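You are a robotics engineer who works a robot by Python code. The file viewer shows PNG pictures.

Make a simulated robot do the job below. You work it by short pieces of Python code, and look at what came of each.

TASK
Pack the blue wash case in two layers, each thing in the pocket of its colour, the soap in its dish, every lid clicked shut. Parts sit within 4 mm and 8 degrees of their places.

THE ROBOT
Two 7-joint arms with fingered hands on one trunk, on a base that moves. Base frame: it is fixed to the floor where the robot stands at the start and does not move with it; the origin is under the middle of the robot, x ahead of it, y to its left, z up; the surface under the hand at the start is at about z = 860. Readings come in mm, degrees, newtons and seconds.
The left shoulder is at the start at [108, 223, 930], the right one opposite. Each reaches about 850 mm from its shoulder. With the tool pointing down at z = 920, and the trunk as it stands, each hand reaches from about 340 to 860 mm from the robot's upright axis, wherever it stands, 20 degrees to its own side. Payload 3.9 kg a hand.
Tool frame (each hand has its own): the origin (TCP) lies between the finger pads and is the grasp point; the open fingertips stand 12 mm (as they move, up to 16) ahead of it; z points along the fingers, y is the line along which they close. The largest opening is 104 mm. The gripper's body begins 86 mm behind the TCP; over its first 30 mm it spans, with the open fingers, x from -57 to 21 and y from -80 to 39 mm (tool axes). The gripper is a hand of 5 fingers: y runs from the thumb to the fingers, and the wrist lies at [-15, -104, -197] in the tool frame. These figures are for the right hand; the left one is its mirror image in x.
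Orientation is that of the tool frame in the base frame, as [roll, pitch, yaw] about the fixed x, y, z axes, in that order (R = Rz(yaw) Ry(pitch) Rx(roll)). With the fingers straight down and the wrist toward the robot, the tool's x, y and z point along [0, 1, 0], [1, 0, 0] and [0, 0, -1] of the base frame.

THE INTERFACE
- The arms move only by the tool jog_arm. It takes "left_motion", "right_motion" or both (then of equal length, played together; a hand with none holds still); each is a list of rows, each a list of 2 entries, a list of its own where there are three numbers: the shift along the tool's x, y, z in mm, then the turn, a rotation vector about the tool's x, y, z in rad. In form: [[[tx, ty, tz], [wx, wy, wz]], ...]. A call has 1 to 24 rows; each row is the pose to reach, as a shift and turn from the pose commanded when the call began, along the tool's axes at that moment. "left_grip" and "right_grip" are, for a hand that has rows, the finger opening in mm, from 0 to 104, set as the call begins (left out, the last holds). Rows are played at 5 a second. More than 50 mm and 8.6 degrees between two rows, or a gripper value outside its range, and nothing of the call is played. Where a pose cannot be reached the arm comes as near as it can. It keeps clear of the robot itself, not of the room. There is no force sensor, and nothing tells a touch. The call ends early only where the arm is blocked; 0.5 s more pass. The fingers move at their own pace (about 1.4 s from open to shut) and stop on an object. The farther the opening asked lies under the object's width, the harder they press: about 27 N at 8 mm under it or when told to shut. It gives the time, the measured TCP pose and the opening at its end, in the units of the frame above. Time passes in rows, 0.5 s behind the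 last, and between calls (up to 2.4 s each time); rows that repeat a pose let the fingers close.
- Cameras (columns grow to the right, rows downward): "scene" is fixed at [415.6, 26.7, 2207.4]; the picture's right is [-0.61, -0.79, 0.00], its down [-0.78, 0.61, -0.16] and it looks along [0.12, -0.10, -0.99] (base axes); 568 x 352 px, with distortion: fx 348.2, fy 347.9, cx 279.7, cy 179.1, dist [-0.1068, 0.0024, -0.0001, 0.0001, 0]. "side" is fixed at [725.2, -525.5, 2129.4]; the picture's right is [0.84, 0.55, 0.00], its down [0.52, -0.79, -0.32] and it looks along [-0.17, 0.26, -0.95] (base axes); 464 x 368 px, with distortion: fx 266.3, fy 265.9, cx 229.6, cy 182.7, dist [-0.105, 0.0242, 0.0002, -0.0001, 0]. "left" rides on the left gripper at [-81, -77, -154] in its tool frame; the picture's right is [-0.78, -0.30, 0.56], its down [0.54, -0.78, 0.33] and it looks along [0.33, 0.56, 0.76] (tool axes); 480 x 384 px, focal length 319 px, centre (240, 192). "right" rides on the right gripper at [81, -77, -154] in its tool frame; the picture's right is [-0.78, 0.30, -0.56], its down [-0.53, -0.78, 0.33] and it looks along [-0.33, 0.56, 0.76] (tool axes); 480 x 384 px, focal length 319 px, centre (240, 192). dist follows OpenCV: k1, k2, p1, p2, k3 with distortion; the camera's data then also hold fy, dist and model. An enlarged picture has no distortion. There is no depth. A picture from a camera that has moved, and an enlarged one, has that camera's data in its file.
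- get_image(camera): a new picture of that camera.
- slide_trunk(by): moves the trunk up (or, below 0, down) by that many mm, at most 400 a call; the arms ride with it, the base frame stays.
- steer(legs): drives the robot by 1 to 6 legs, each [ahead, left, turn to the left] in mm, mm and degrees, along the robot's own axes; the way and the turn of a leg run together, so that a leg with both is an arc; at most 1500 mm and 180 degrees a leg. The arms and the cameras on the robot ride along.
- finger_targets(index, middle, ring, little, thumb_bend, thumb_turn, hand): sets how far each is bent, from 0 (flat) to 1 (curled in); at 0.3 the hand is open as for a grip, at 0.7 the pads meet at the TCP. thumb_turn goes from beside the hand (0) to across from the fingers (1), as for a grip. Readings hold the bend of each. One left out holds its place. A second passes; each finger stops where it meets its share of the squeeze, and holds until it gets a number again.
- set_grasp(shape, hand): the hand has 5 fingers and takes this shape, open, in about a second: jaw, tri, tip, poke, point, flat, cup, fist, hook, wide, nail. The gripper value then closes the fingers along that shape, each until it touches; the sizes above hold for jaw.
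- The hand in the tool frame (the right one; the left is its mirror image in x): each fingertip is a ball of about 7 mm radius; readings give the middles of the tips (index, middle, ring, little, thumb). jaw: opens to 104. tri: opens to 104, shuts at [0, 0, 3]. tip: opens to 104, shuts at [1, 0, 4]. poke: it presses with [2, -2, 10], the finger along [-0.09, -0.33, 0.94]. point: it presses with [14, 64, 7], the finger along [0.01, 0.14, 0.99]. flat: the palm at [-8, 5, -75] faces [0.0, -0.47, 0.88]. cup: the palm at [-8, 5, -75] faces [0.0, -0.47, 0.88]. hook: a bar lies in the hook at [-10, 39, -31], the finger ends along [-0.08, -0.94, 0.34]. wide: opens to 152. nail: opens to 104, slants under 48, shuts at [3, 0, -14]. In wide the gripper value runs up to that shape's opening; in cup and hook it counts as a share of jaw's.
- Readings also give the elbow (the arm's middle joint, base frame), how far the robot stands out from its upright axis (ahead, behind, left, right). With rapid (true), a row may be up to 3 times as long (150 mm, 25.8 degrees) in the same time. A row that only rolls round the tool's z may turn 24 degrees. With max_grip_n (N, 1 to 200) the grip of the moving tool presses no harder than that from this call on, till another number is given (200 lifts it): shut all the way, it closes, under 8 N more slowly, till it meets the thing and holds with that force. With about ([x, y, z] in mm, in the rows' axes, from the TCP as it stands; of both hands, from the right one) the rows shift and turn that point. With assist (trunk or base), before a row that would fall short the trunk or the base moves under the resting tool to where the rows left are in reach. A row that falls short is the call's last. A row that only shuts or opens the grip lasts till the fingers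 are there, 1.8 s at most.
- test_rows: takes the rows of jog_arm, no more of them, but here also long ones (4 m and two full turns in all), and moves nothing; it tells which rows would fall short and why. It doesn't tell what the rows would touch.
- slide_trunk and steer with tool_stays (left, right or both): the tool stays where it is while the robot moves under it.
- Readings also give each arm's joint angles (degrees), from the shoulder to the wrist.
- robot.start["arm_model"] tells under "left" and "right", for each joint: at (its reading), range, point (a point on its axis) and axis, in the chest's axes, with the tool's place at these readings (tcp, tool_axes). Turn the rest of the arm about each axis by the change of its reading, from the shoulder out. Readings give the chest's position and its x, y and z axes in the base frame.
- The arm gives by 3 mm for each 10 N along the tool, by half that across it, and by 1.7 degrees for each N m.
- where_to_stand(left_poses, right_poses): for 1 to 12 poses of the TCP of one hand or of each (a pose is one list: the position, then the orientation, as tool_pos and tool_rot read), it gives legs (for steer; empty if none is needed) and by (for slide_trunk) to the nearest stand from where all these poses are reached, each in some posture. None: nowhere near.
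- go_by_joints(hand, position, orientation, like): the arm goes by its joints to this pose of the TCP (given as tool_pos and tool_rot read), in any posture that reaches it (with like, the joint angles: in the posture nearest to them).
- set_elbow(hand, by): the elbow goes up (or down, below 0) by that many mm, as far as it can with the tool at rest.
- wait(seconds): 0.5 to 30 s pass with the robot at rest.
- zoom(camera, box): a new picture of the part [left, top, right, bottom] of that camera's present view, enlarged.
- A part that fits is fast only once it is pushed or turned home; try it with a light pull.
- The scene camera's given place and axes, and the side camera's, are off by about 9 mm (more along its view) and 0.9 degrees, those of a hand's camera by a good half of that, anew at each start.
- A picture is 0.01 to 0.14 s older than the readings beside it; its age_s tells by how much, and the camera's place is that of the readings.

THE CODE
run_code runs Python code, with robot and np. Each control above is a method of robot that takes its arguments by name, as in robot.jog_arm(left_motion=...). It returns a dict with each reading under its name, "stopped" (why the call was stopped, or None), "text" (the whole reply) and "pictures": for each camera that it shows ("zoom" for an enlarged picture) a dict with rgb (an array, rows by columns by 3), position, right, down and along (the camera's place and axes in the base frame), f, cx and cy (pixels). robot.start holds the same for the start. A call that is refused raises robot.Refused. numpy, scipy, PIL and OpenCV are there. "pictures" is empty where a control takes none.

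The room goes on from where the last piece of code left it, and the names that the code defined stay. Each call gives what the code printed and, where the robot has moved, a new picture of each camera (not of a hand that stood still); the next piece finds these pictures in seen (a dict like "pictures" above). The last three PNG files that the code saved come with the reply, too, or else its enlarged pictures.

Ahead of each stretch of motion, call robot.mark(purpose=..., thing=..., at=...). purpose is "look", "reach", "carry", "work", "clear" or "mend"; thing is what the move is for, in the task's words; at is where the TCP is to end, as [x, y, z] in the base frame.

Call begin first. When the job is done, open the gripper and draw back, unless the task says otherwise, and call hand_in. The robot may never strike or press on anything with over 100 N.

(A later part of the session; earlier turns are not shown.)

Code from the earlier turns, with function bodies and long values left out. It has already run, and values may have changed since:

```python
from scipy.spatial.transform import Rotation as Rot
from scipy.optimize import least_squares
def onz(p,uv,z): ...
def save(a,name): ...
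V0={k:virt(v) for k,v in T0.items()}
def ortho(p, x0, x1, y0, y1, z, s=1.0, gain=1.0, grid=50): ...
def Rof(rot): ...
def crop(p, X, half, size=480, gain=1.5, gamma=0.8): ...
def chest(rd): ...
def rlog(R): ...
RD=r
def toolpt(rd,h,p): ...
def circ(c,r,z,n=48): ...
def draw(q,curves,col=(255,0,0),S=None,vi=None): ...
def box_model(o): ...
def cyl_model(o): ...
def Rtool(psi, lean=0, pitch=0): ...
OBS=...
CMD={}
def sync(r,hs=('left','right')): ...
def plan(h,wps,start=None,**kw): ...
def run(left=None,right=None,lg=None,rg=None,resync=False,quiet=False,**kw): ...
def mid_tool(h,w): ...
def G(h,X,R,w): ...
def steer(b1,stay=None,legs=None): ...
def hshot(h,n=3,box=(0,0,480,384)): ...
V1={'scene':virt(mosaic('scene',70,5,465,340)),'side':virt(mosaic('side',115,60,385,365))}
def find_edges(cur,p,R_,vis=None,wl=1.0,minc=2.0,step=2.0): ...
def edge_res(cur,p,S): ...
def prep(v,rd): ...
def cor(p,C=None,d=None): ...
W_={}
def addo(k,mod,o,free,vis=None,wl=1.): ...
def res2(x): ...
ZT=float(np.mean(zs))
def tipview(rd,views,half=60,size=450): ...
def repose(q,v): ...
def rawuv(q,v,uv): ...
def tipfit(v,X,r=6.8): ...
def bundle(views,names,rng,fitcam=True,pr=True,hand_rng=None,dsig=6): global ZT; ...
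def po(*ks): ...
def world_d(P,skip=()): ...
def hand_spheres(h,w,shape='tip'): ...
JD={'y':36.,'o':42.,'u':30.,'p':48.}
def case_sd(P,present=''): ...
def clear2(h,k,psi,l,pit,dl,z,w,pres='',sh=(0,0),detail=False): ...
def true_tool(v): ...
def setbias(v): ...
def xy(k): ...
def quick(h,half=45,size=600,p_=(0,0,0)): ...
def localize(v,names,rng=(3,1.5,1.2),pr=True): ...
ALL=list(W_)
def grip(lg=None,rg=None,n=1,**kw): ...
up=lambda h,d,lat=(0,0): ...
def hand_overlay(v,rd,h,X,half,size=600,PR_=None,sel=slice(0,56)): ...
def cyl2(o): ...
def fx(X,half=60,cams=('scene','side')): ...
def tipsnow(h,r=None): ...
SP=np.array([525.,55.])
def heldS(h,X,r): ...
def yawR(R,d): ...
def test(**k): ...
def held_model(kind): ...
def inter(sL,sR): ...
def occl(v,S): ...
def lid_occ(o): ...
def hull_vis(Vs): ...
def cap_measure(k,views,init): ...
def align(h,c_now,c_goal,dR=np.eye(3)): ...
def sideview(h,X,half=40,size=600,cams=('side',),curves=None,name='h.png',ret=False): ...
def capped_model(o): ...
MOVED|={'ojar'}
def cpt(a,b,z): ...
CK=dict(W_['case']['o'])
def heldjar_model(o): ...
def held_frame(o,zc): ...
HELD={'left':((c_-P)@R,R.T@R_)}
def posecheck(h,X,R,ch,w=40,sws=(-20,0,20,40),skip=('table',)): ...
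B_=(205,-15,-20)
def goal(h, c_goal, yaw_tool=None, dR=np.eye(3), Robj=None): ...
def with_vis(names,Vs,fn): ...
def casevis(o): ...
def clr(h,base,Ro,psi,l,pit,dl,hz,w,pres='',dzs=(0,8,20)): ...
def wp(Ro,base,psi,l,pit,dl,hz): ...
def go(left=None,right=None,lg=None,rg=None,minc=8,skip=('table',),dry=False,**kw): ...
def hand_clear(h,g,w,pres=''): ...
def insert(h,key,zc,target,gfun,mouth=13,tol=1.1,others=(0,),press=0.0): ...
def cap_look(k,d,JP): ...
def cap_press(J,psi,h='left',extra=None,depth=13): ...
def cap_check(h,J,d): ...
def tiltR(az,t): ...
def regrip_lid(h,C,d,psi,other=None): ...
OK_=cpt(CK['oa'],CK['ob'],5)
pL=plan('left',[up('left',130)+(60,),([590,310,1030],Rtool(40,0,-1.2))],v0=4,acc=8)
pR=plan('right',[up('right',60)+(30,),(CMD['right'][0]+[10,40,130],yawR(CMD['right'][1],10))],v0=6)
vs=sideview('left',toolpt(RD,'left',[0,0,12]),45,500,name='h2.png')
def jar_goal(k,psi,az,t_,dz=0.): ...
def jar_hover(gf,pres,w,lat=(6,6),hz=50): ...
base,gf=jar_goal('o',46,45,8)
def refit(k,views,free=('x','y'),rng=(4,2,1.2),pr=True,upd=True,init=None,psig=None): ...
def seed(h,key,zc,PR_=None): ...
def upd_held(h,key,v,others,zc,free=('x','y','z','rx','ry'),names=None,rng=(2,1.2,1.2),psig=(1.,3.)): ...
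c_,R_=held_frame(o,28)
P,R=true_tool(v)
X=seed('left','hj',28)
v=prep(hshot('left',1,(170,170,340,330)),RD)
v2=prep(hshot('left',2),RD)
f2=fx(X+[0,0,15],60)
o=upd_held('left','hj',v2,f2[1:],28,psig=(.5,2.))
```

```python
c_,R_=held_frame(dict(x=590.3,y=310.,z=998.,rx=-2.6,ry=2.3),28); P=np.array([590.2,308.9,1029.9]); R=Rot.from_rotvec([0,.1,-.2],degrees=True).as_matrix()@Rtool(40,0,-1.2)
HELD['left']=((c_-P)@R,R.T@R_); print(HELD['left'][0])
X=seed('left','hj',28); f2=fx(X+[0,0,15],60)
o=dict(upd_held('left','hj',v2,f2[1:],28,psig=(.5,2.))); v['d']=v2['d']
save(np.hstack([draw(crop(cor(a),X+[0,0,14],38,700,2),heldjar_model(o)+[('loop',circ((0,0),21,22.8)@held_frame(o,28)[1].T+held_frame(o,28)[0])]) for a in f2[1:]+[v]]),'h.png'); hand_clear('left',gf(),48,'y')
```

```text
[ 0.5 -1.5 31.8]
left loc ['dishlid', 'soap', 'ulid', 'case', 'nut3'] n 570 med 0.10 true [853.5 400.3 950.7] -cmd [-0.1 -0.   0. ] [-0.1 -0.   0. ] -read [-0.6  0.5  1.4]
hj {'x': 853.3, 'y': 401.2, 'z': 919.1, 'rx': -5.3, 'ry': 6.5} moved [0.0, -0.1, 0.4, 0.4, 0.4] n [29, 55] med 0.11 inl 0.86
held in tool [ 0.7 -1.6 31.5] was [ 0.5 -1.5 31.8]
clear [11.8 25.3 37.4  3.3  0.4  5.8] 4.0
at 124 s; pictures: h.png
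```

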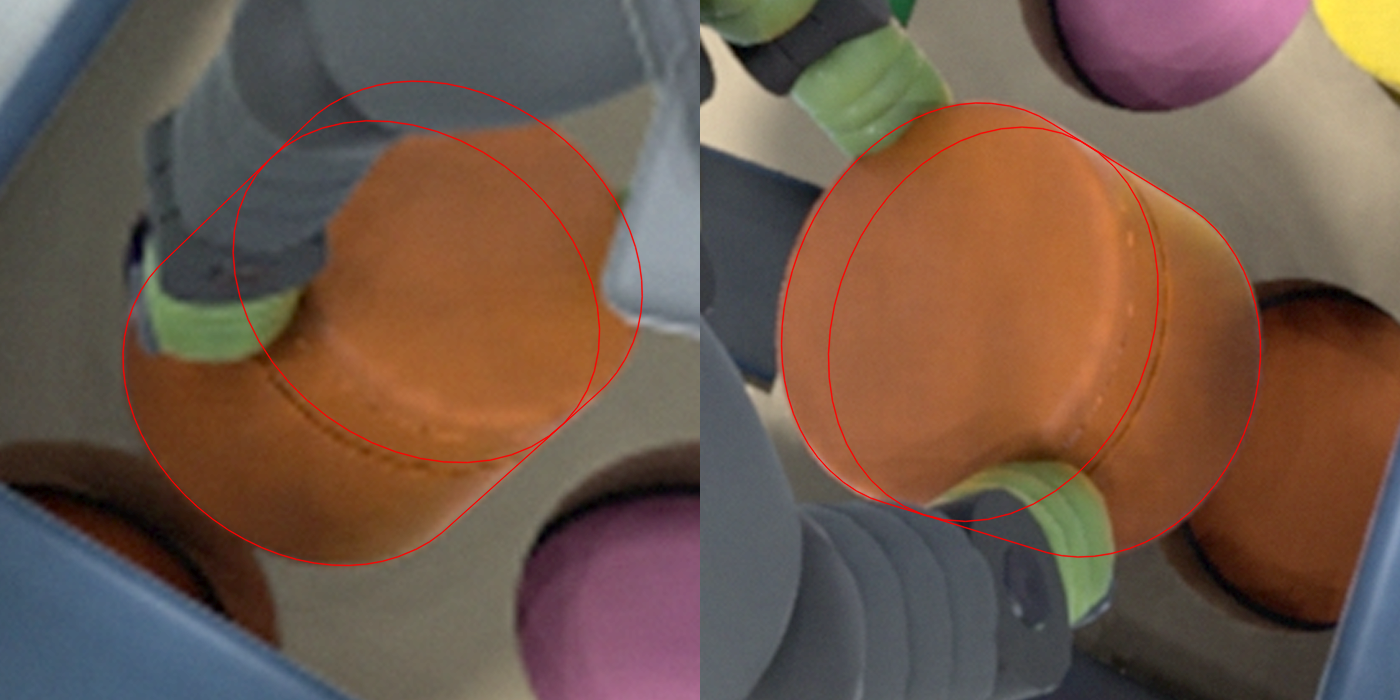

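```python
def jar_insert(base,gf,wrel,shift=(0,0),others=()):
    off=insert('left','hj',28,base,gf,others=others)
    if np.linalg.norm(off[:2])>3: raise RuntimeError('off')
    g=gf(); r=run(left=[(g[0]+[0,0,z_],g[1]) for z_ in(11.5,8,4,1.5,0)])
    if r['left_tool_pos'][2]-CMD['left'][0][2]>3: sideview('left',base+[0,0,20],45,600); raise RuntimeError('high')
    robot.mark(purpose='clear',thing='jar',at=(CMD['left'][0]+[0,0,100]).tolist())
    r=run(left=[up('left',0,shift)]*3,lg=wrel); tipsnow('left')
    v=prep(hshot('left',2),RD); names=[k for k in ALL if k not in MOVED]; d=W_['hj']['o']['d']; W_['capd']['o'].update(x=base[0],y=base[1],z=ZT+5,d=d,H=31.6)
    with_vis(names,[capped_model(W_['capd']['o'])[0][1]],lambda:localize(v,names))
    save(np.hstack([draw(crop(cor(a),base+[0,0,20],45,550,2.3),capped_model(W_['capd']['o'])) for a in fx(base+[0,0,20],55)+[v]]),'h.png')
base,gf=jar_goal('o',46,45,9)
jar_insert(base,gf,49,shift=(.5,.5))
```

```text
t 125.3 left [848.7, 395.5, 914.0] err [-0.1  0.9  0.1] [ 0.5 -0.1  0.3] w 35.5 q [ 49.  70. -56.  76.  47. -70.  73.] elb [ 490.  440. 1165.] chest z 1239.9
left loc ['dishlid', 'soap', 'ulid', 'case'] n 505 med 0.11 true [848.8 395.  915.4] -cmd [0.  0.4 1.6] [0.5 0.3 0.4] -read [ 0.1 -0.5  1.4]
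hj {'x': 848.8, 'y': 396.4, 'z': 883.9} moved [0.2, 0.6, 0.0] n [39] med 0.21 inl 0.92
held in tool [ 1.  -1.1 31.4] was [ 0.7 -1.6 31.5]
off target [ 0.1  1.2 14.6]
t 126.5 left [848.4, 393.3, 899.5] err [-0.2 -0.8 -1.4] [-0.1 -0.2 -0.2] w 35.5 q [ 48.  70. -56.  75.  47. -68.  73.] elb [ 491.  436. 1161.] chest z 1239.8
t 128.2 left [848.3, 393.6, 899.9] err [-0.8 -1.  -1. ] [-0.1 -0.2 -0.2] w 49.0 q [ 48.  70. -56.  75.  47. -68.  74.] elb [ 491.  436. 1161.] chest z 1239.9
left tips [0.4, 31.9, 3.6] [-0.1, -33.8, 2.5] sep 65.7 mid [847.3 392.9 896.9] h [32.9 38.9]
left loc ['dishlid', 'soap', 'ulid', 'case'] n 479 med 0.10 true [849.2 394.1 901. ] -cmd [ 0.1 -0.5  0.1] [-0.2  0.3 -0.1] -read [0.9 0.5 1.1]
at 128 s; pictures: scene, left, side, h.png
```

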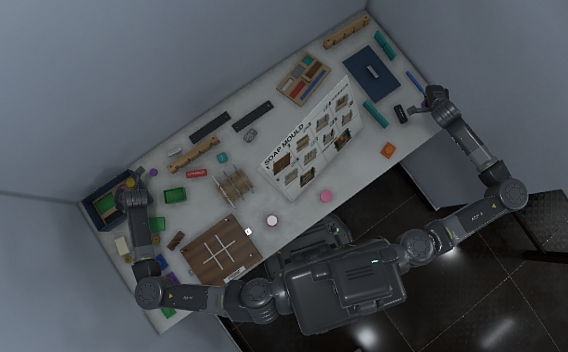

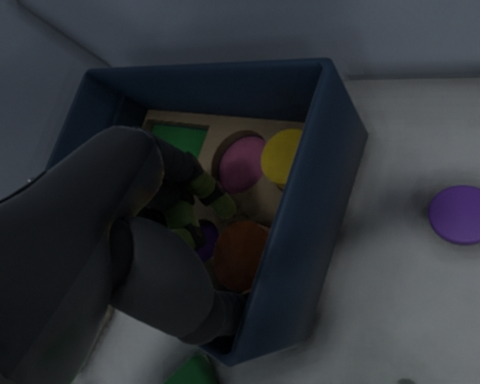

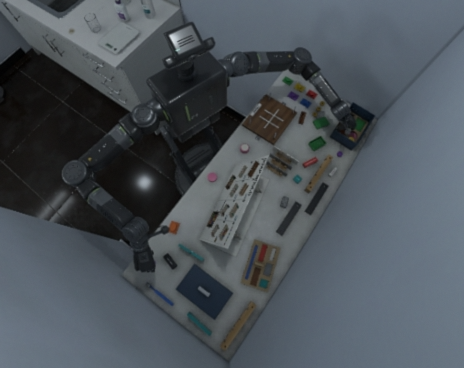

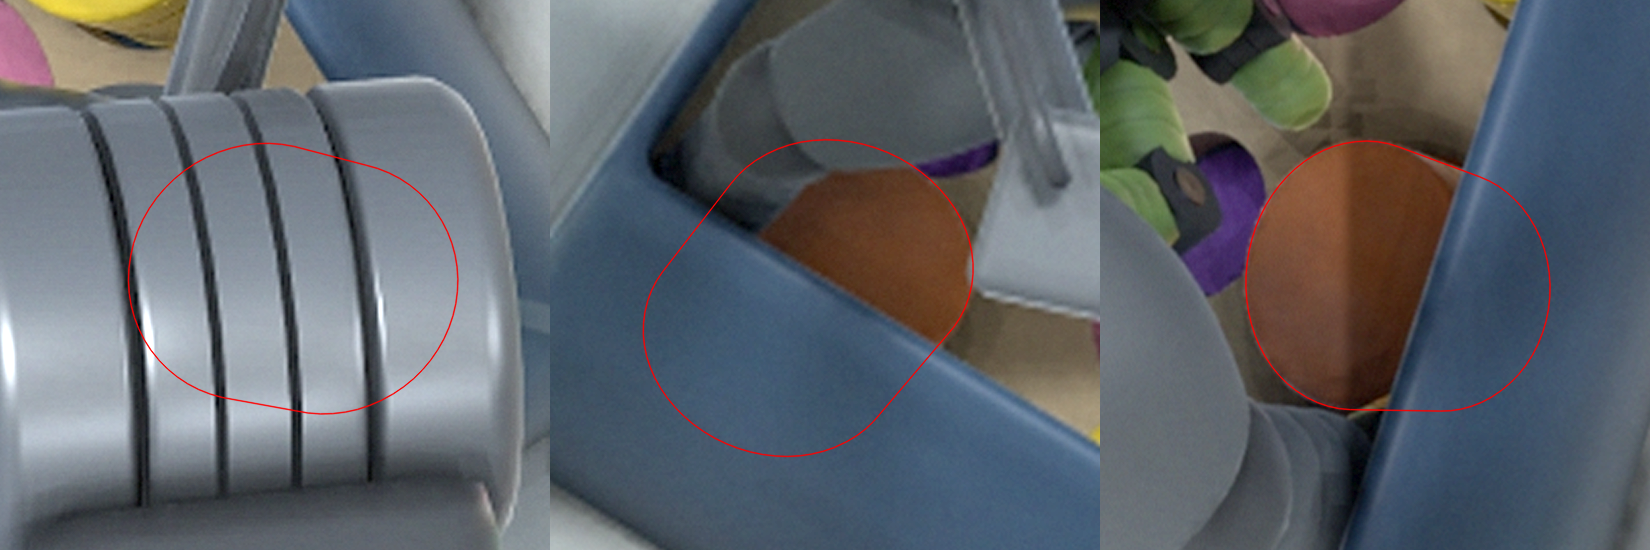

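```python
for ps in(-60,-45,-30,-15,0,30): print(ps,[posecheck('left',np.r_[xy('ulid'),ZT+7.6],Rtool(ps,l,-1.2),chest(RD),40,sws=(-10,15)) for l in(0,-8)])
```

```text
-60 ['caseR   13 |  24/68   23/68 ', 'caseR   17 |  43/71   29/71 ']
-45 ['caseR   17 |  43/71   32/71 ', 'caseR   23 |  55/70   45/70 ']
-30 ['caseR   12 |  55/69   50/69 ', 'caseR   19 |  63/72   52/72 ']
-15 ['caseR    6 |  63/72   52/71 ', 'caseR   16 |  68/80   50/79 ']
0 ['caseR    1 |  67/80   50/79 ', 'caseR   11 |  62/92   48/92 ']
30 ['caseR    0 |  50/99   46/108', 'caseR    8 |  43/99   45/106']
at 128 s; pictures: none, as the robot has not moved
```

```python
RL=Rtool(-35,0,-1.2); PL=G('left',np.r_[xy('ulid'),ZT+7.6],RL,30)
pL=plan('left',[up('left',10,(.5,.5))+(5,),up('left',60,(10,10))+(25,),up('left',105,(15,0))+(40,),(PL+[0,0,125],RL,50),(PL+[0,0,35],RL)],v0=4,acc=9,v1=8)
robot.mark(purpose='reach',thing='purple lid',at=PL.tolist())
r=go(left=pL[:5],minc=0,quiet=True); r=go(left=pL[5:],lg=40)
def lid_pick(k,d,RL,h='left'):
    v=prep(hshot(h,2),RD); localize(v,[k_ for k_ in ALL if k_ not in MOVED]); setbias(v); refit(k,[v],upd=False)
    PL=G(h,np.r_[xy(k),ZT+7.6],RL,d); r=run(**{h:plan(h,[(PL,RL)],v0=10,v1=4,acc=4)})
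    v=prep(hshot(h,2),RD); P,R=localize(v,[k_ for k_ in ALL if k_ not in MOVED]); e=(P+R@mid_tool(h,d)-np.r_[xy(k),ZT+7.6]); print('mid off',e)
    if np.linalg.norm(e[:2])>1.3: run(**{h:[(CMD[h][0]-[e[0],e[1],0],CMD[h][1])]}); P=P-[e[0],e[1],0]
    r=run(**{h:[CMD[h]],h[0]+'g':d-18},max_grip_n=20); tipsnow(h)
    HELD[h]=((np.r_[xy(k),ZT]-P)@R,R.T); MOVED.add(k)
def seat_check(k,cams=('scene','side')):
    base=cpt(CK[k+'a'],CK[k+'b'],5); fc=fx(base+[0,0,20],70,cams); W_['capd']['o'].update(x=base[0],y=base[1],z=base[2],d=JD[k],H=31.6); W_['capd']['vis']=casevis
    o=refit('capd',fc,free=('x','y','H'),rng=(2,1.2)); W_['capd']['vis']=None
    return [draw(crop(cor(a),base+[0,0,20],55,450,2),capped_model(o)) for a in fc]
ims=seat_check('o')
lid_pick('ulid',30.,RL)
save(np.hstack(ims+[crop(cor(quick('left',40)),toolpt(RD,'left',[0,0,5]),35,450,2)['rgb']]),'h.png')
```

```text
left rows 5 ikerr 0.2 jm 36 q [ 58.  71. -52.  77.  50. -79.  63.] elb [ 499.  438. 1187.] | hand-caseR -0@0, hand-caseN 3@0, hand-caseF 50@1, hand-wallB 72@4, arm-caseN 113@0
left rows 14 ikerr 0.2 jm 37 q [ 49.  61. -47.  59.  90. -50. -31.] elb [ 518.  403. 1137.] | hand-caseR 18@13, hand-caseF 23@13, hand-wallB 24@10, hand-caseN 56@13, hand-bar1 56@13
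t 133.4 left [897.5, 288.4, 906.6] err [ 0.4 -0.9 -0.4] [-0.4 -0.2 -0.4] w 39.1 q [ 48.  60. -46.  58.  90. -50. -33.] elb [ 513.  403. 1136.] chest z 1243.0
capd {'x': 846.2, 'y': 392.0, 'H': 32.4} moved [0.9, -0.5, 0.8] n [11] med 0.10 inl 1.00
left loc ['dish', 'balm', 'ulid', 'case', 'black1'] n 195 med 0.24 true [892.8 288.6 909.4] -cmd [-4.3 -0.7  2.4] [ 0.3 -2.6  0.7] -read [-4.7  0.2  2.8]
ulid {'x': 896.8, 'y': 289.3} moved [-0.4, 0.0] n [43] med 0.28 inl 0.67
t 134.7 left [900.9, 288.6, 872.1] err [ 3.8 -0.7  0.1] [-0.6  2.  -0.9] w 39.1 q [ 50.  56. -49.  49.  94. -51. -39.] elb [ 529.  381. 1122.] chest z 1239.5
left loc ['dish', 'balm', 'ulid', 'case'] n 137 med 0.19 true [898.9 288.9 874.4] -cmd [ 1.7 -0.4  2.4] [-1.8  1.6 -1. ] -read [-2.   0.3  2.3]
mid off [ 1.6 -0.5  2.4]
t 135.4 left [898.4, 290.3, 872.2] err [2.9 0.5 0.2] [-0.7  2.  -0.9] w 39.6 q [ 50.  56. -48.  49.  94. -51. -39.] elb [ 532.  382. 1125.] chest z 1239.5
t 136.7 left [899.0, 289.5, 871.2] err [ 3.5 -0.3 -0.8] [-0.6  2.  -0.8] w 26.3 q [ 50.  56. -48.  49.  94. -51. -39.] elb [ 532.  382. 1125.] chest z 1239.5
left tips [-4.9, 19.7, 3.2] [2.2, -18.6, 1.9] sep 39.0 mid [898.6 288.  868.7] h [7.1 8.2]
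at 137 s; pictures: scene, left, side, h.png
```

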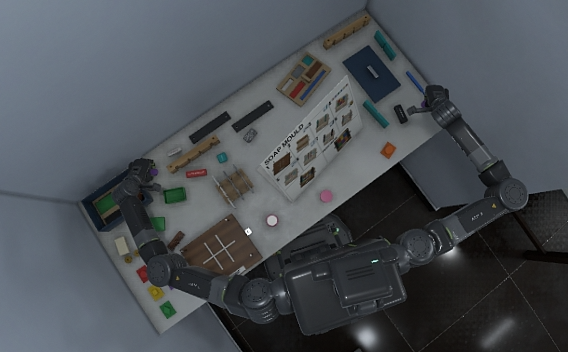

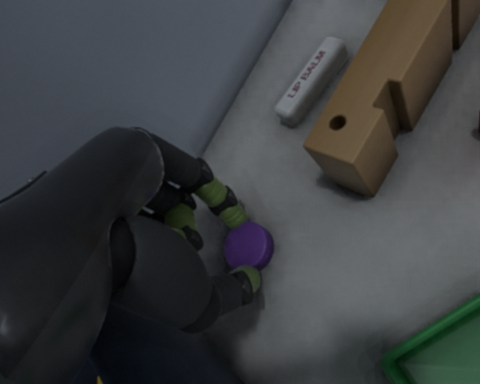

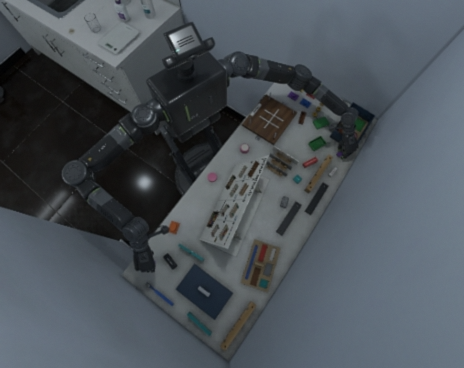

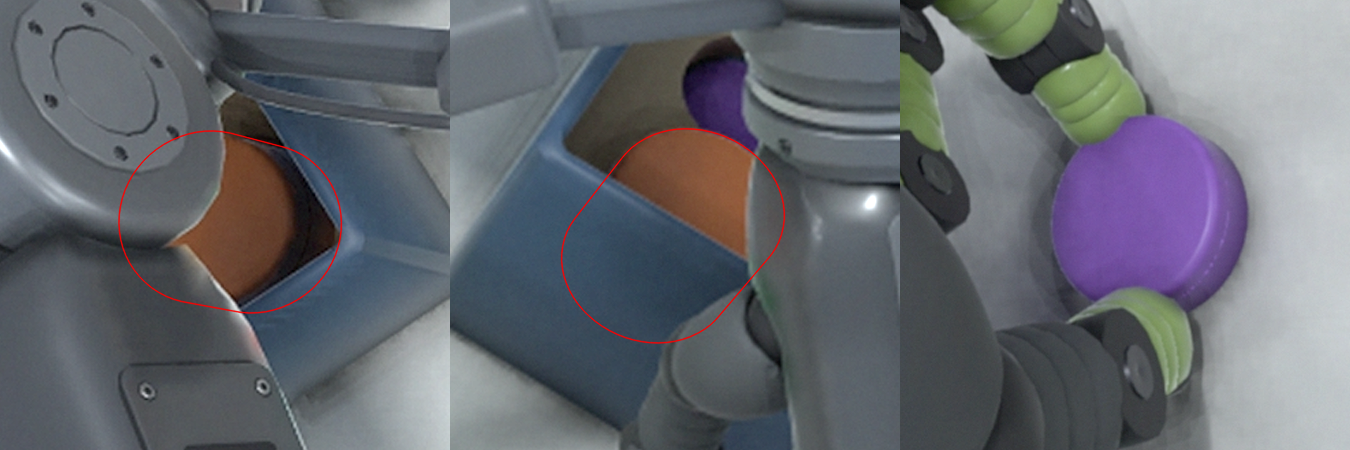

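```python
def localize(v,names,rng=(2.5,1.5,1.2),pr=True):
    for R_ in rng:
        B=[]
        for k in names:
            w=W_[k]; cur=w['mod'](w['o']); S=find_edges(cur,cor(v),R_,w['vis'](w['o']) if w['vis'] else None,w['wl'])
            if S and sum(len(s_[1]) for s_ in S)>8: B.append((k,cur,S))
        if not B: break
        sc=max(.3,R_/4)
        def f(d):
            e=np.concatenate([edge_res(cur,cor(v,d=d),S) for _,cur,S in B]); f.e=e
            return np.concatenate([np.sign(e)*sc*np.sqrt(np.log1p((e/sc)**2)),d/np.array([.8,.8,.8,.12,.12,.12])*.8])
        s=least_squares(f,v['d']); f(s.x); v['d']=s.x
    if abs(v['d'][:3]).max()>2.6 or abs(v['d'][3:]).max()>.45: print('fix rejected',v['d']); v['d']=np.zeros(6)
    P,R=true_tool(v); h=v['cam']
    if pr and B: print(h,'loc',[k for k,_,_ in B],'n',len(f.e),'med %.2f'%np.median(abs(f.e)),'true',P.round(1),'-cmd',(P-CMD[h][0]).round(1),np.degrees(rlog(R@CMD[h][1].T)).round(1),'-read',(P-v['rd'][h+'_tool_pos']).round(1))
    return P,R
sync(RD,['left']); P,R=CMD['left']; HELD['left']=((np.r_[xy('ulid'),ZT]-P)@R,R.T)
robot.mark(purpose='carry',thing='purple lid',at=[*SP,ZT+35])
r=go(left=plan('left',[up('left',110,(-10,-5))+(50,),([720,225,1012],Rtool(-10,0,-1.2))],v0=4,acc=8,v1=20)); tipsnow('left')
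W_['held']['o'].update(d=30.,h=8.8); X=seed('left','held',5); v=prep(hshot('left',2),RD); f2=fx(X,50)
L=upd_held('left','held',v,f2,5,rng=(3,2,1.2),psig=(2.5,8))
save(np.hstack([draw(crop(cor(a),X,35,450,2),W_['held']['mod'](L)) for a in f2+[v]]),'h.png')
save(np.hstack(seat_check('o')),'h2.png'); refit('case',fx(cpt(0,0,30),150),free=('x','y','yaw'),rng=(2,1.2),upd=False);
```

```text
left rows 11 ikerr 0.1 jm 20 q [ 46.  90. -53. 124.  56. -59.  54.] elb [ 423.  490. 1238.] | hand-caseR 14@0, hand-caseF 17@0, hand-wallB 19@0, hand-caseN 51@0, hand-bar1 51@3
t 140.0 left [718.6, 224.9, 1010.0] err [-1.4 -0.1 -2. ] [ 0.2 -0.  -0.1] w 11.1 q [ 44.  90. -50. 124.  56. -59.  54.] elb [ 423.  488. 1238.] chest z 1239.4
left tips [-0.4, 12.5, 3.8] [0.0, -14.2, 2.6] sep 26.7 mid [ 717.8  224.9 1006.8] h [145.4 146. ]
left loc ['dish', 'dishlid', 'paste', 'floss', 'balm', 'case', 'black1'] n 510 med 0.11 true [ 719.   224.4 1011.4] -cmd [-1.  -0.6 -0.6] [ 0.1 -0.  -0.1] -read [ 0.4 -0.5  1.4]
held {'x': 718.3, 'y': 223.7, 'z': 999.0, 'rx': -1.6, 'ry': 7.1} moved [0.8, 0.2, -2.2, -3.1, 8.6] n [11, 1, 10] med 0.37 inl 0.68
held in tool [-1.1 -1.3 12.3] was [-1.  -1.3 10.2]
capd {'x': 845.5, 'y': 392.0, 'H': 31.7} moved [0.1, -0.5, 0.1] n [39, 30] med 0.20 inl 0.94
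case {'x': 880.6, 'y': 459.9, 'yaw': -3.4} moved [0.1, -0.0, -0.0] n [859, 839] med 0.10 inl 0.97
at 140 s; pictures: scene, left, side, h.png, h2.png
```

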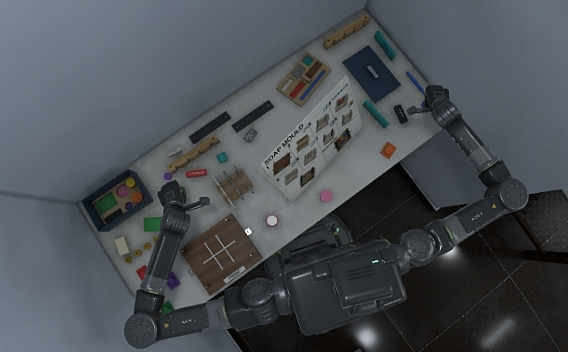

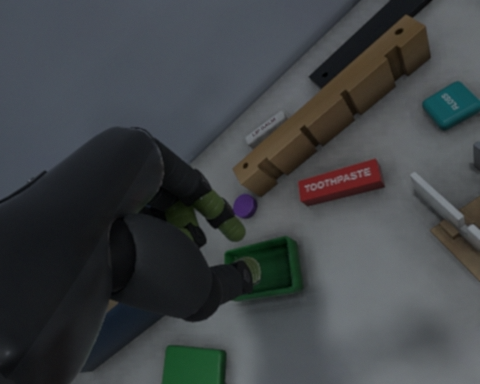

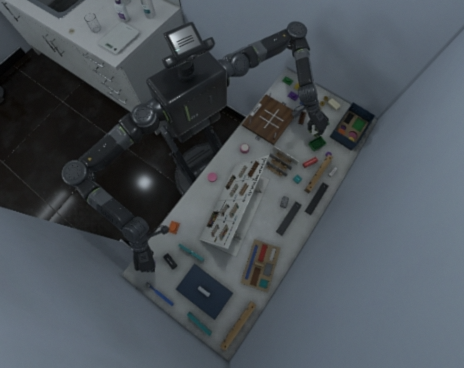

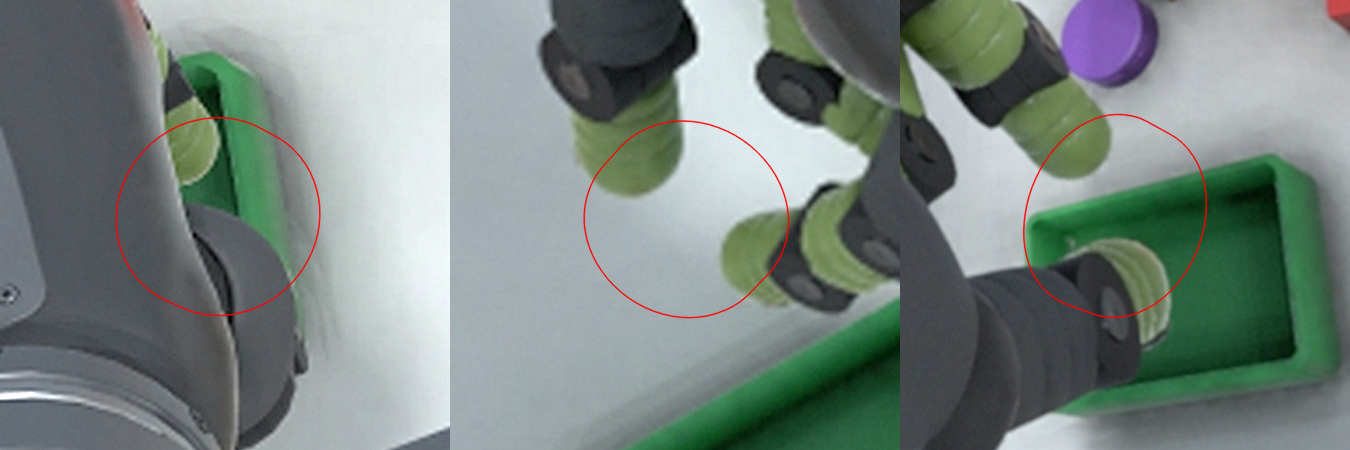

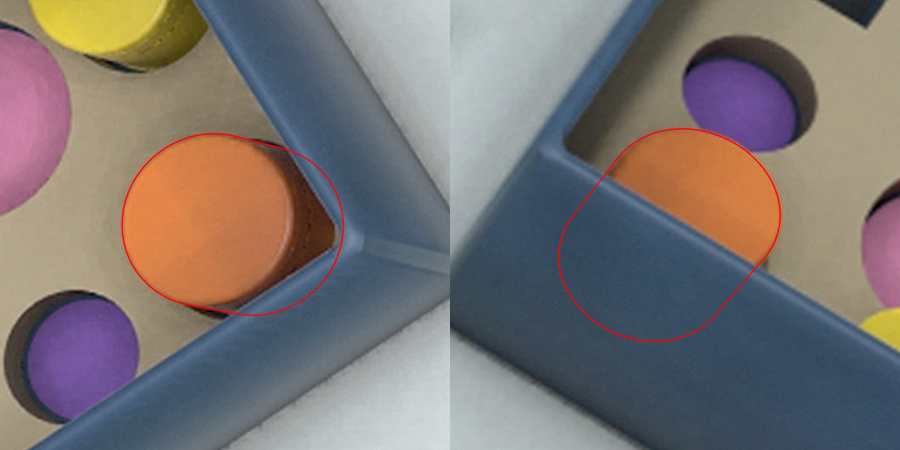

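```python
setbias(v)
Xl=onz(cor(v),np.array([245,205])*v['f']/318.9+[v['cx']-240*v['f']/318.9,v['cy']-192*v['f']/318.9],ZT+6); print(Xl)
f2=fx(Xl,90); v=prep(hshot('left',3),RD); localize(v,[k for k in ALL if k not in MOVED])
o=refit('ulid',f2+[v],init=dict(x=Xl[0],y=Xl[1]),rng=(4,2,1.2))
addo('bar1',box_model,dict(x=OBS['bar1'][0][0],y=OBS['bar1'][0][1],yaw=87,a=226,b=28,h=44,r=.5,z=ZT),'x y yaw a b h',wl=.5)
refit('bar1',[V1['scene'],V1['side'],V0['left']],free=('x','y','yaw','a','b','h'),rng=(6,3,1.5,1.2)); refit('bar1',fx([850,115,880],150)+[v],free=('x','y','yaw'),rng=(2,1.2),upd=False)
save(np.hstack([draw(crop(cor(a),[o['x'],o['y'],ZT],70,600,1.8),cyl_model(o)+box_model(W_['bar1']['o'])) for a in f2+[v]]),'h.png')
```

```text
[847.4 252.2 867.1]
left loc ['dish', 'dishlid', 'paste', 'floss', 'balm', 'case', 'black1'] n 551 med 0.12 true [ 719.1  224.5 1011.6] -cmd [0.1 0.1 0.2] [-0.  0. -0.] -read [ 0.5 -0.4  1.6]
ulid {'x': 847.0, 'y': 253.2} moved [-0.5, 1.0] n [47, 35, 36] med 0.11 inl 0.94
bar1 {'x': 850.4, 'y': 117.7, 'yaw': 86.7, 'a': 227.6, 'b': 26.2, 'h': 44.6} moved [-2.1, 1.3, -0.3, 1.6, -1.8, 0.6] n [256, 250, 277] med 0.12 inl 0.91
bar1 {'x': 850.4, 'y': 117.7, 'yaw': 86.7} moved [-0.0, -0.0, -0.0] n [257, 249, 291] med 0.11 inl 0.89
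at 140 s; pictures: h.png
```

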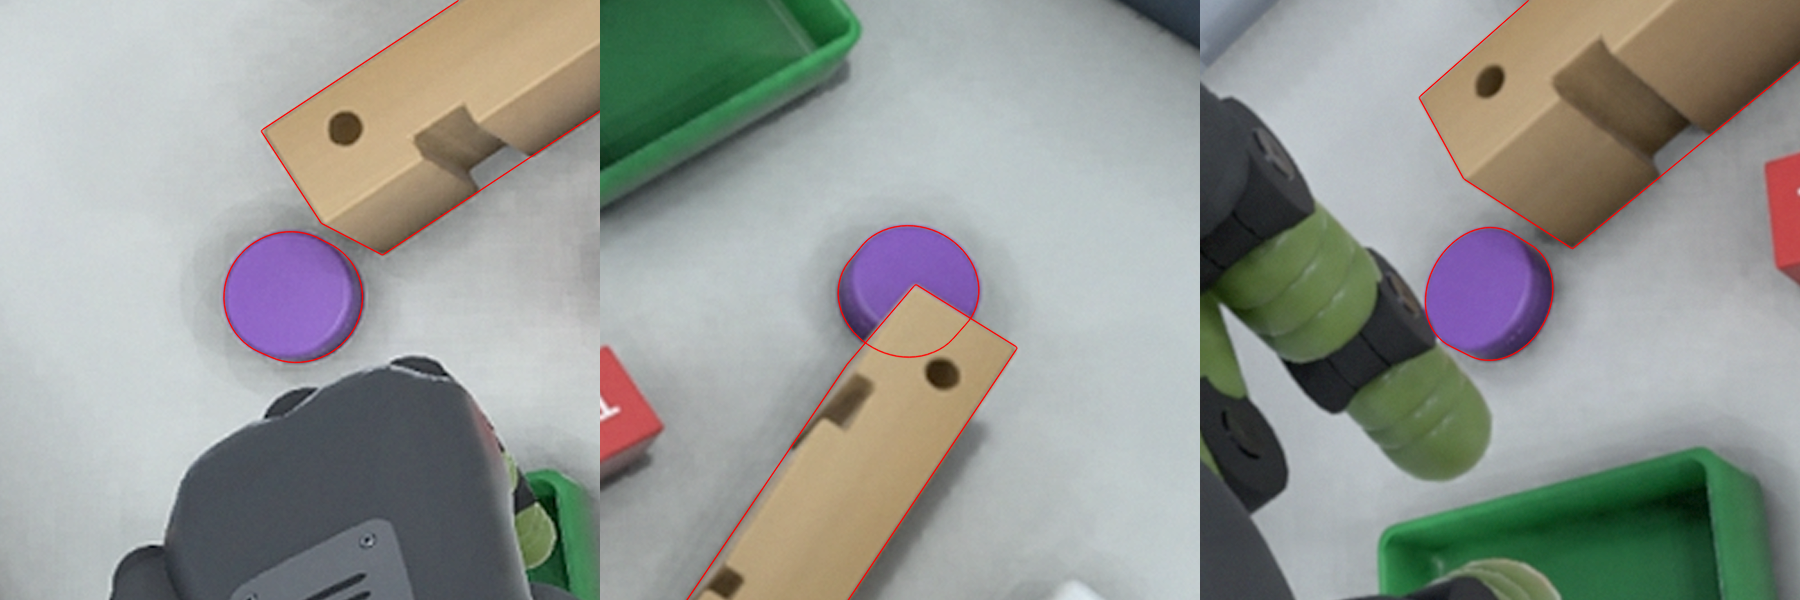

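```python
vs=fx([750,260,ZT+10],260)
ims=[ortho(cor(a),540,1000,30,620,ZT+8,1.5,1.7) for a in vs]
save(np.hstack(ims),'h.png')
print(CMD, RD.keys())
print({k:{kk:round(float(vv),1) for kk,vv in W_[k]['o'].items()} for k in ['ulid','plid','pjar','dish','dishlid','soap','deo','paste','floss','pumice','balm','comb','bar1']})
print(ALL, MOVED, OBS.keys())
```

```text
{'left': (array([ 719. ,  224.4, 1011.4]), array([[ 0.2,  1. ,  0. ],
       [ 1. , -0.2, -0. ],
       [ 0. ,  0. , -1. ]])), 'right': (array([ 442.5, -679. , 1008.9]), array([[ 0.7,  0.8, -0.1],
       [ 0.7, -0.7, -0.1],
       [-0.2,  0. , -1. ]]))} dict_keys(['stopped', 'text', 'clock', 'left_tool_pos', 'left_tool_rot', 'left_gripper_width', 'left_shape', 'left_bend', 'left_fingertips', 'left_joint angles', 'left_elbow', 'right_tool_pos', 'right_tool_rot', 'right_gripper_width', 'right_shape', 'right_bend', 'right_fingertips', 'right_joint angles', 'right_elbow', "left joints allow a turn about the tool's z of", 'trunk travel left (down, up)', 'robot x, y, heading', 'stands out', 'chest position', 'chest axes', 'pictures'])
{'ulid': {'x': 847.0, 'y': 253.2, 'd': 29.5, 'h': 10.2, 'z': 861.1}, 'plid': {'x': 402.7, 'y': -190.6, 'd': 47.6, 'h': 10.2, 'z': 861.1}, 'pjar': {'x': 457.3, 'y': 32.6, 'd': 48.1, 'hb': 22.3, 'h': 27.5, 'dn': 39.9, 'dw': 37.1, 'z': 861.1}, 'dish': {'x': 766.0, 'y': 273.1, 'yaw': 63.3, 'a': 80.4, 'b': 51.8, 'h': 23.8, 'r': 2.0, 'z': 861.1}, 'dishlid': {'x': 726.3, 'y': 404.6, 'yaw': 56.4, 'a': 81.6, 'b': 53.5, 'h': 11.4, 'r': 2.0, 'z': 861.1}, 'soap': {'x': 735.0, 'y': 556.0, 'yaw': -15.0, 'a': 68.4, 'b': 40.7, 'h': 19.8, 'r': 5.0, 'z': 861.1}, 'deo': {'x': 474.3, 'y': -641.6, 'yaw': -16.3, 'a': 77.0, 'b': 27.8, 'h': 21.0, 'r': 4.0, 'z': 861.1}, 'paste': {'x': 784.8, 'y': 155.1, 'yaw':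 60.8, 'a': 79.5, 'b': 23.4, 'h': 18.6, 'r': 0.6, 'z': 861.1}, 'floss': {'x': 773.0, 'y': 37.3, 'yaw': -13.2, 'a': 35.2, 'b': 35.3, 'h': 14.1, 'r': 4.0, 'z': 861.1}, 'pumice': {'x': 776.6, 'y': -104.9, 'yaw': 103.6, 'a': 55.2, 'b': 31.7, 'h': 17.3, 'r': 5.0, 'z': 861.1}, 'balm': {'x': 910.5, 'y': 175.0, 'yaw': 79.2, 'a': 58.0, 'b': 15.3, 'h': 15.2, 'r': 3.0, 'z': 861.1}, 'comb': {'x': 622.8, 'y': 374.5, 'yaw': 104.0, 'a': 79.4, 'b': 27.4, 'h': 9.0, 'r': 1.0, 'z': 861.1}, 'bar1': {'x': 850.4, 'y': 117.7, 'yaw': 86.7, 'a': 227.6, 'b': 26.2, 'h': 44.6, 'r': 0.5, 'z': 861.1}}
['dish', 'dishlid', 'soap', 'deo', 'paste', 'floss', 'pumice', 'balm', 'comb', 'ylid', 'olid', 'ulid', 'plid', 'ojar', 'ujar', 'yjar', 'pjar', 'case', 'nut0', 'nut1', 'nut2', 'nut3', 'tR', 'tB', 'tY', 'tP', 'tG', 'tO', 'black1', 'black2', 'tray', 'clid', 'brush'] {'ylid', 'yjar', 'ujar', 'ojar', 'olid', 'ulid'} dict_keys(['mould', 'pin1', 'pin2', 'pin3', 'pin4', 'rackbase', 'bar1', 'bar2', 'teal1', 'teal2', 'black1', 'black2', 'tilesR', 'tileG', 'tileO', 'nuts', 'bbase', 'caseF', 'caseN', 'caseL', 'caseR', 'plateW', 'plate1', 'plate2'])
at 140 s; pictures: h.png
```

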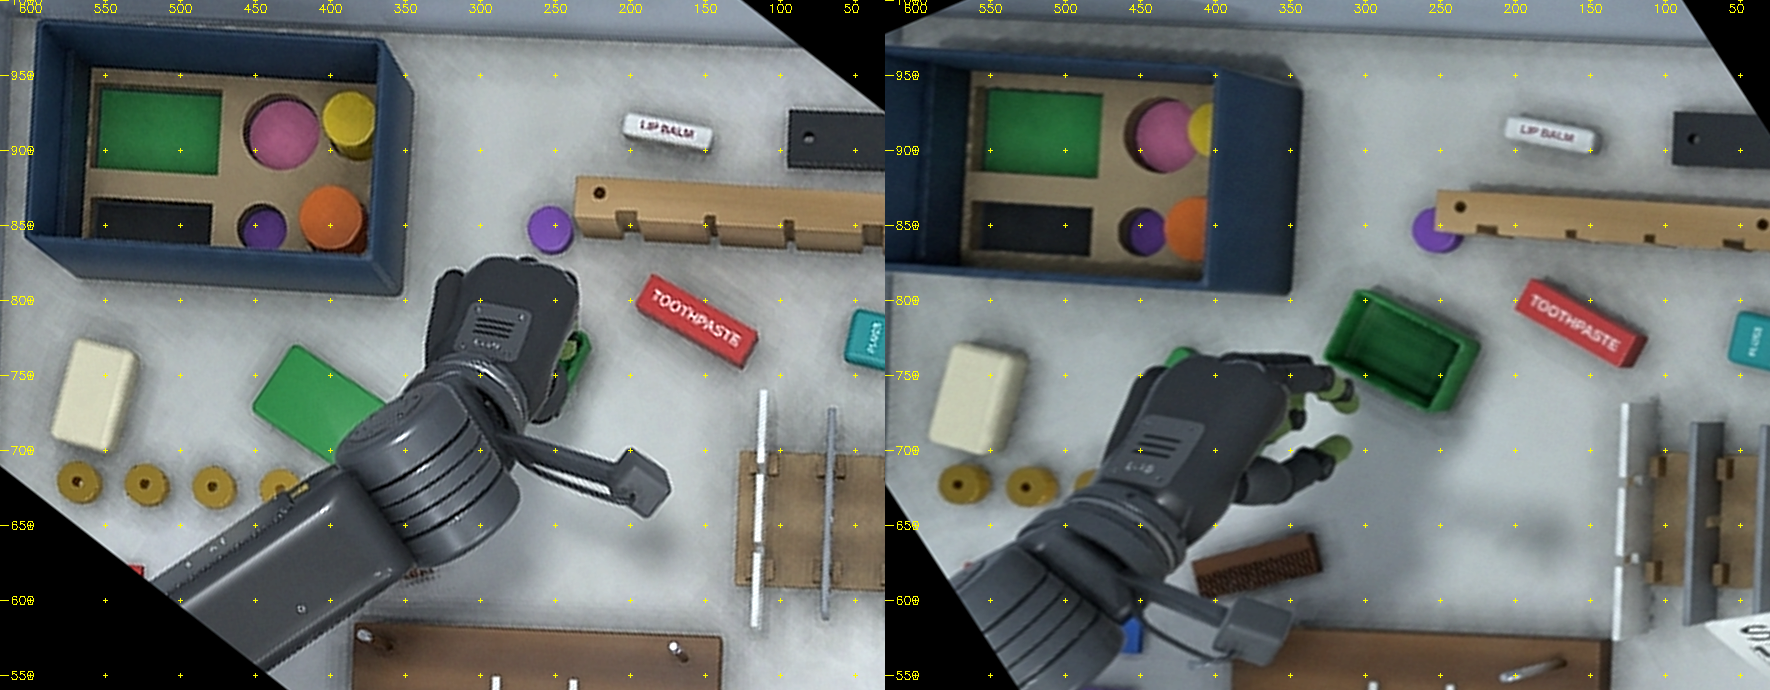

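```python
X=np.r_[xy('ulid'),ZT+7.6]
for psi in(-15,-10,-5,0,5,10,20):
    print(psi,posecheck('left',X,Rtool(psi,0,-1.2),chest(RD),40))
RL=Rtool(0,0,-1.2); PL=G('left',X,RL,30)
p=plan('left',[(PL+[-30,8,110],RL,40),(PL+[0,0,35],RL)],v1=8)
go(left=p,lg=40,dry=True,minc=5)
print(OBS['bar1'])
```

```text
-15 bar1     4 |  60/73   60/93   40/93    0/93 
-10 bar1     6 |  58/72   58/98   37/98    0/98 
-5 bar1     9 |  57/74   57/103  36/103   0/103
0 bar1    12 |  56/69   56/109  35/109   0/109
5 bar1    14 |  54/65   55/111  35/114   0/114
10 bar1    17 |  51/65   55/111  34/120   0/120
20 bar1    17 |  45/66   52/115  34/131   1/131
left rows 8 ikerr 0.1 jm 21 q [ 43.  68. -53.  91.  46. -54.  49.] elb [ 490.  435. 1148.] | hand-bar1 15@7, hand-caseR 45@7, hand-caseN 62@6, arm-wallL 77@0, hand-wallB 80@7
NOT RUN []
([np.float64(852.4643774535687), np.float64(116.33051140028056), np.float64(884.1055673944261)], [15.374999999999998, 115.82499999999999, 23.575], -3)
at 140 s; pictures: none, as the robot has not moved
```

```python
RL=Rtool(5,0,-1.2); PL=G('left',np.r_[xy('ulid'),ZT+7.6],RL,30)
robot.mark(purpose='mend',thing='purple jar lid',at=PL.tolist())
go(left=plan('left',[(PL+[-30,8,110],RL,40),(PL+[0,0,30],RL)],v1=8),lg=40,minc=5,max_grip_n=12); tipsnow('left')
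NM=lambda:[k for k in ALL if k not in MOVED]
if 'bar1' not in ALL: ALL.append('bar1')
v=prep(hshot('left',3),RD); P,R=localize(v,NM())
f2=fx(np.r_[xy('ulid'),ZT+10],60)
o=refit('ulid',[v],upd=False)
save(np.hstack([draw(crop(cor(a),np.r_[xy('ulid'),ZT+15],60,550,1.9),cyl_model(W_['ulid']['o'])+box_model(W_['bar1']['o'])) for a in f2+[v]]),'h.png')
```

```text
left rows 8 ikerr 0.1 jm 21 q [ 43.  67. -53.  91.  42. -57.  55.] elb [ 493.  431. 1143.] | hand-bar1 17@7, hand-caseR 42@7, hand-caseN 60@6, arm-wallL 77@0, hand-wallB 80@7
t 142.1 left [846.5, 253.9, 900.4] err [-0.4  0.7 -1.6] [-0.2  0.3 -0.1] w 38.3 q [ 43.  67. -54.  89.  43. -56.  54.] elb [ 492.  429. 1147.] chest z 1243.2
left tips [-0.6, 26.8, 3.9] [-0.4, -28.0, 3.5] sep 54.8 mid [846.  253.3 896.7] h [35.9 35.4]
left loc ['dish', 'paste', 'balm', 'case', 'black1', 'bar1'] n 383 med 0.11 true [847.3 253.8 902. ] -cmd [ 0.4  0.5 -0. ] [-0.1  0.3 -0.2] -read [ 0.8 -0.1  1.6]
ulid {'x': 846.9, 'y': 253.4} moved [-0.1, 0.2] n [43] med 0.21 inl 0.84
at 142 s; pictures: scene, left, side, h.png
```

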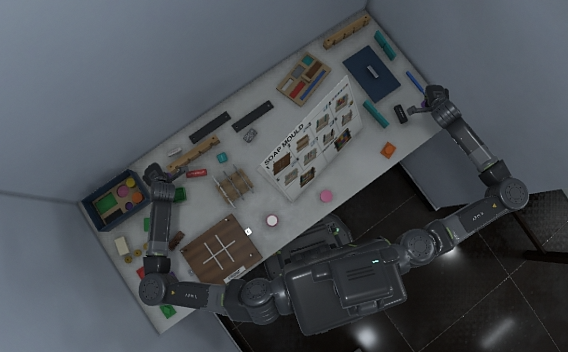

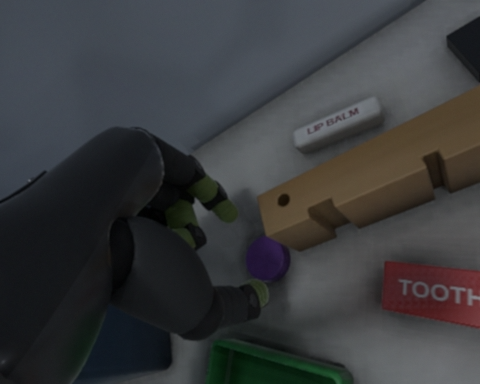

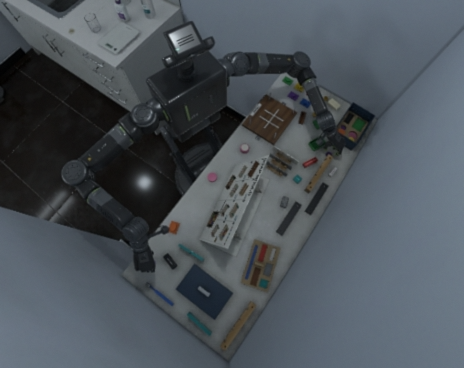

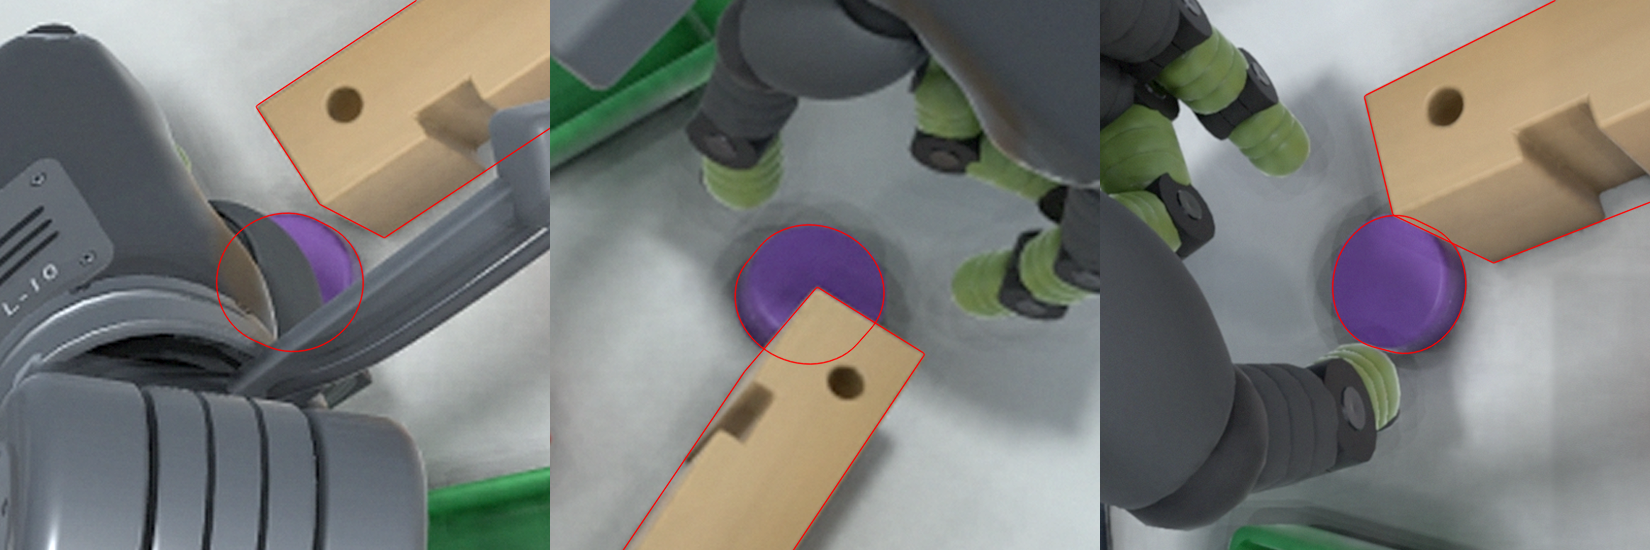

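```python
setbias(v); h='left'; d=30
PL=G(h,np.r_[xy('ulid'),ZT+7.6],RL,d)+[0,0.3,0]
run(left=plan(h,[(PL,RL)],v0=10,v1=4,acc=4)); tipsnow(h)
v=prep(hshot(h,3),RD); P,R=localize(v,NM()); o=refit('ulid',[v],upd=False)
T=P+np.array(RD['left_fingertips'])[[0,4]]@R.T; e=T.mean(0)-np.r_[xy('ulid'),ZT+7.6]; print('mid off',e, T-[0,0,ZT])
f2=fx(np.r_[xy('ulid'),ZT+10],45)
def ballc(T,r=7): return [('hull',t+r*np.array([[np.cos(a)*np.cos(b),np.sin(a)*np.cos(b),np.sin(b)] for a in np.linspace(0,6.28,24) for b in np.linspace(-1.57,1.57,11)])) for t in T]
save(np.hstack([draw(crop(cor(a),np.r_[xy('ulid'),ZT+8],42,700,1.9),cyl_model(W_['ulid']['o'])+ballc(T)) for a in f2[1:]+[v]]),'h.png')
```

```text
t 143.3 left [847.5, 253.2, 872.2] err [ 0.6 -0.3  0.2] [-0.2  0.3  0.2] w 38.7 q [ 43.  65. -57.  87.  41. -53.  57.] elb [ 494.  424. 1137.] chest z 1241.2
left tips [-0.6, 26.8, 3.9] [-0.4, -28.0, 3.5] sep 54.8 mid [847.  252.6 868.5] h [7.7 7.2]
left loc ['dish', 'paste', 'balm', 'case', 'black1', 'bar1'] n 388 med 0.11 true [846.6 253.  873.6] -cmd [-0.3 -0.5  1.6] [-0.1  0.3  0.2] -read [-0.9 -0.2  1.4]
ulid {'x': 846.9, 'y': 253.4} moved [-0.1, 0.2] n [41] med 0.20 inl 0.95
mid off [-0.9 -0.7  1.2] [[873.4 254.9   9. ]
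 [818.8 250.1   8.6]]
at 143 s; pictures: scene, left, side, h.png
```

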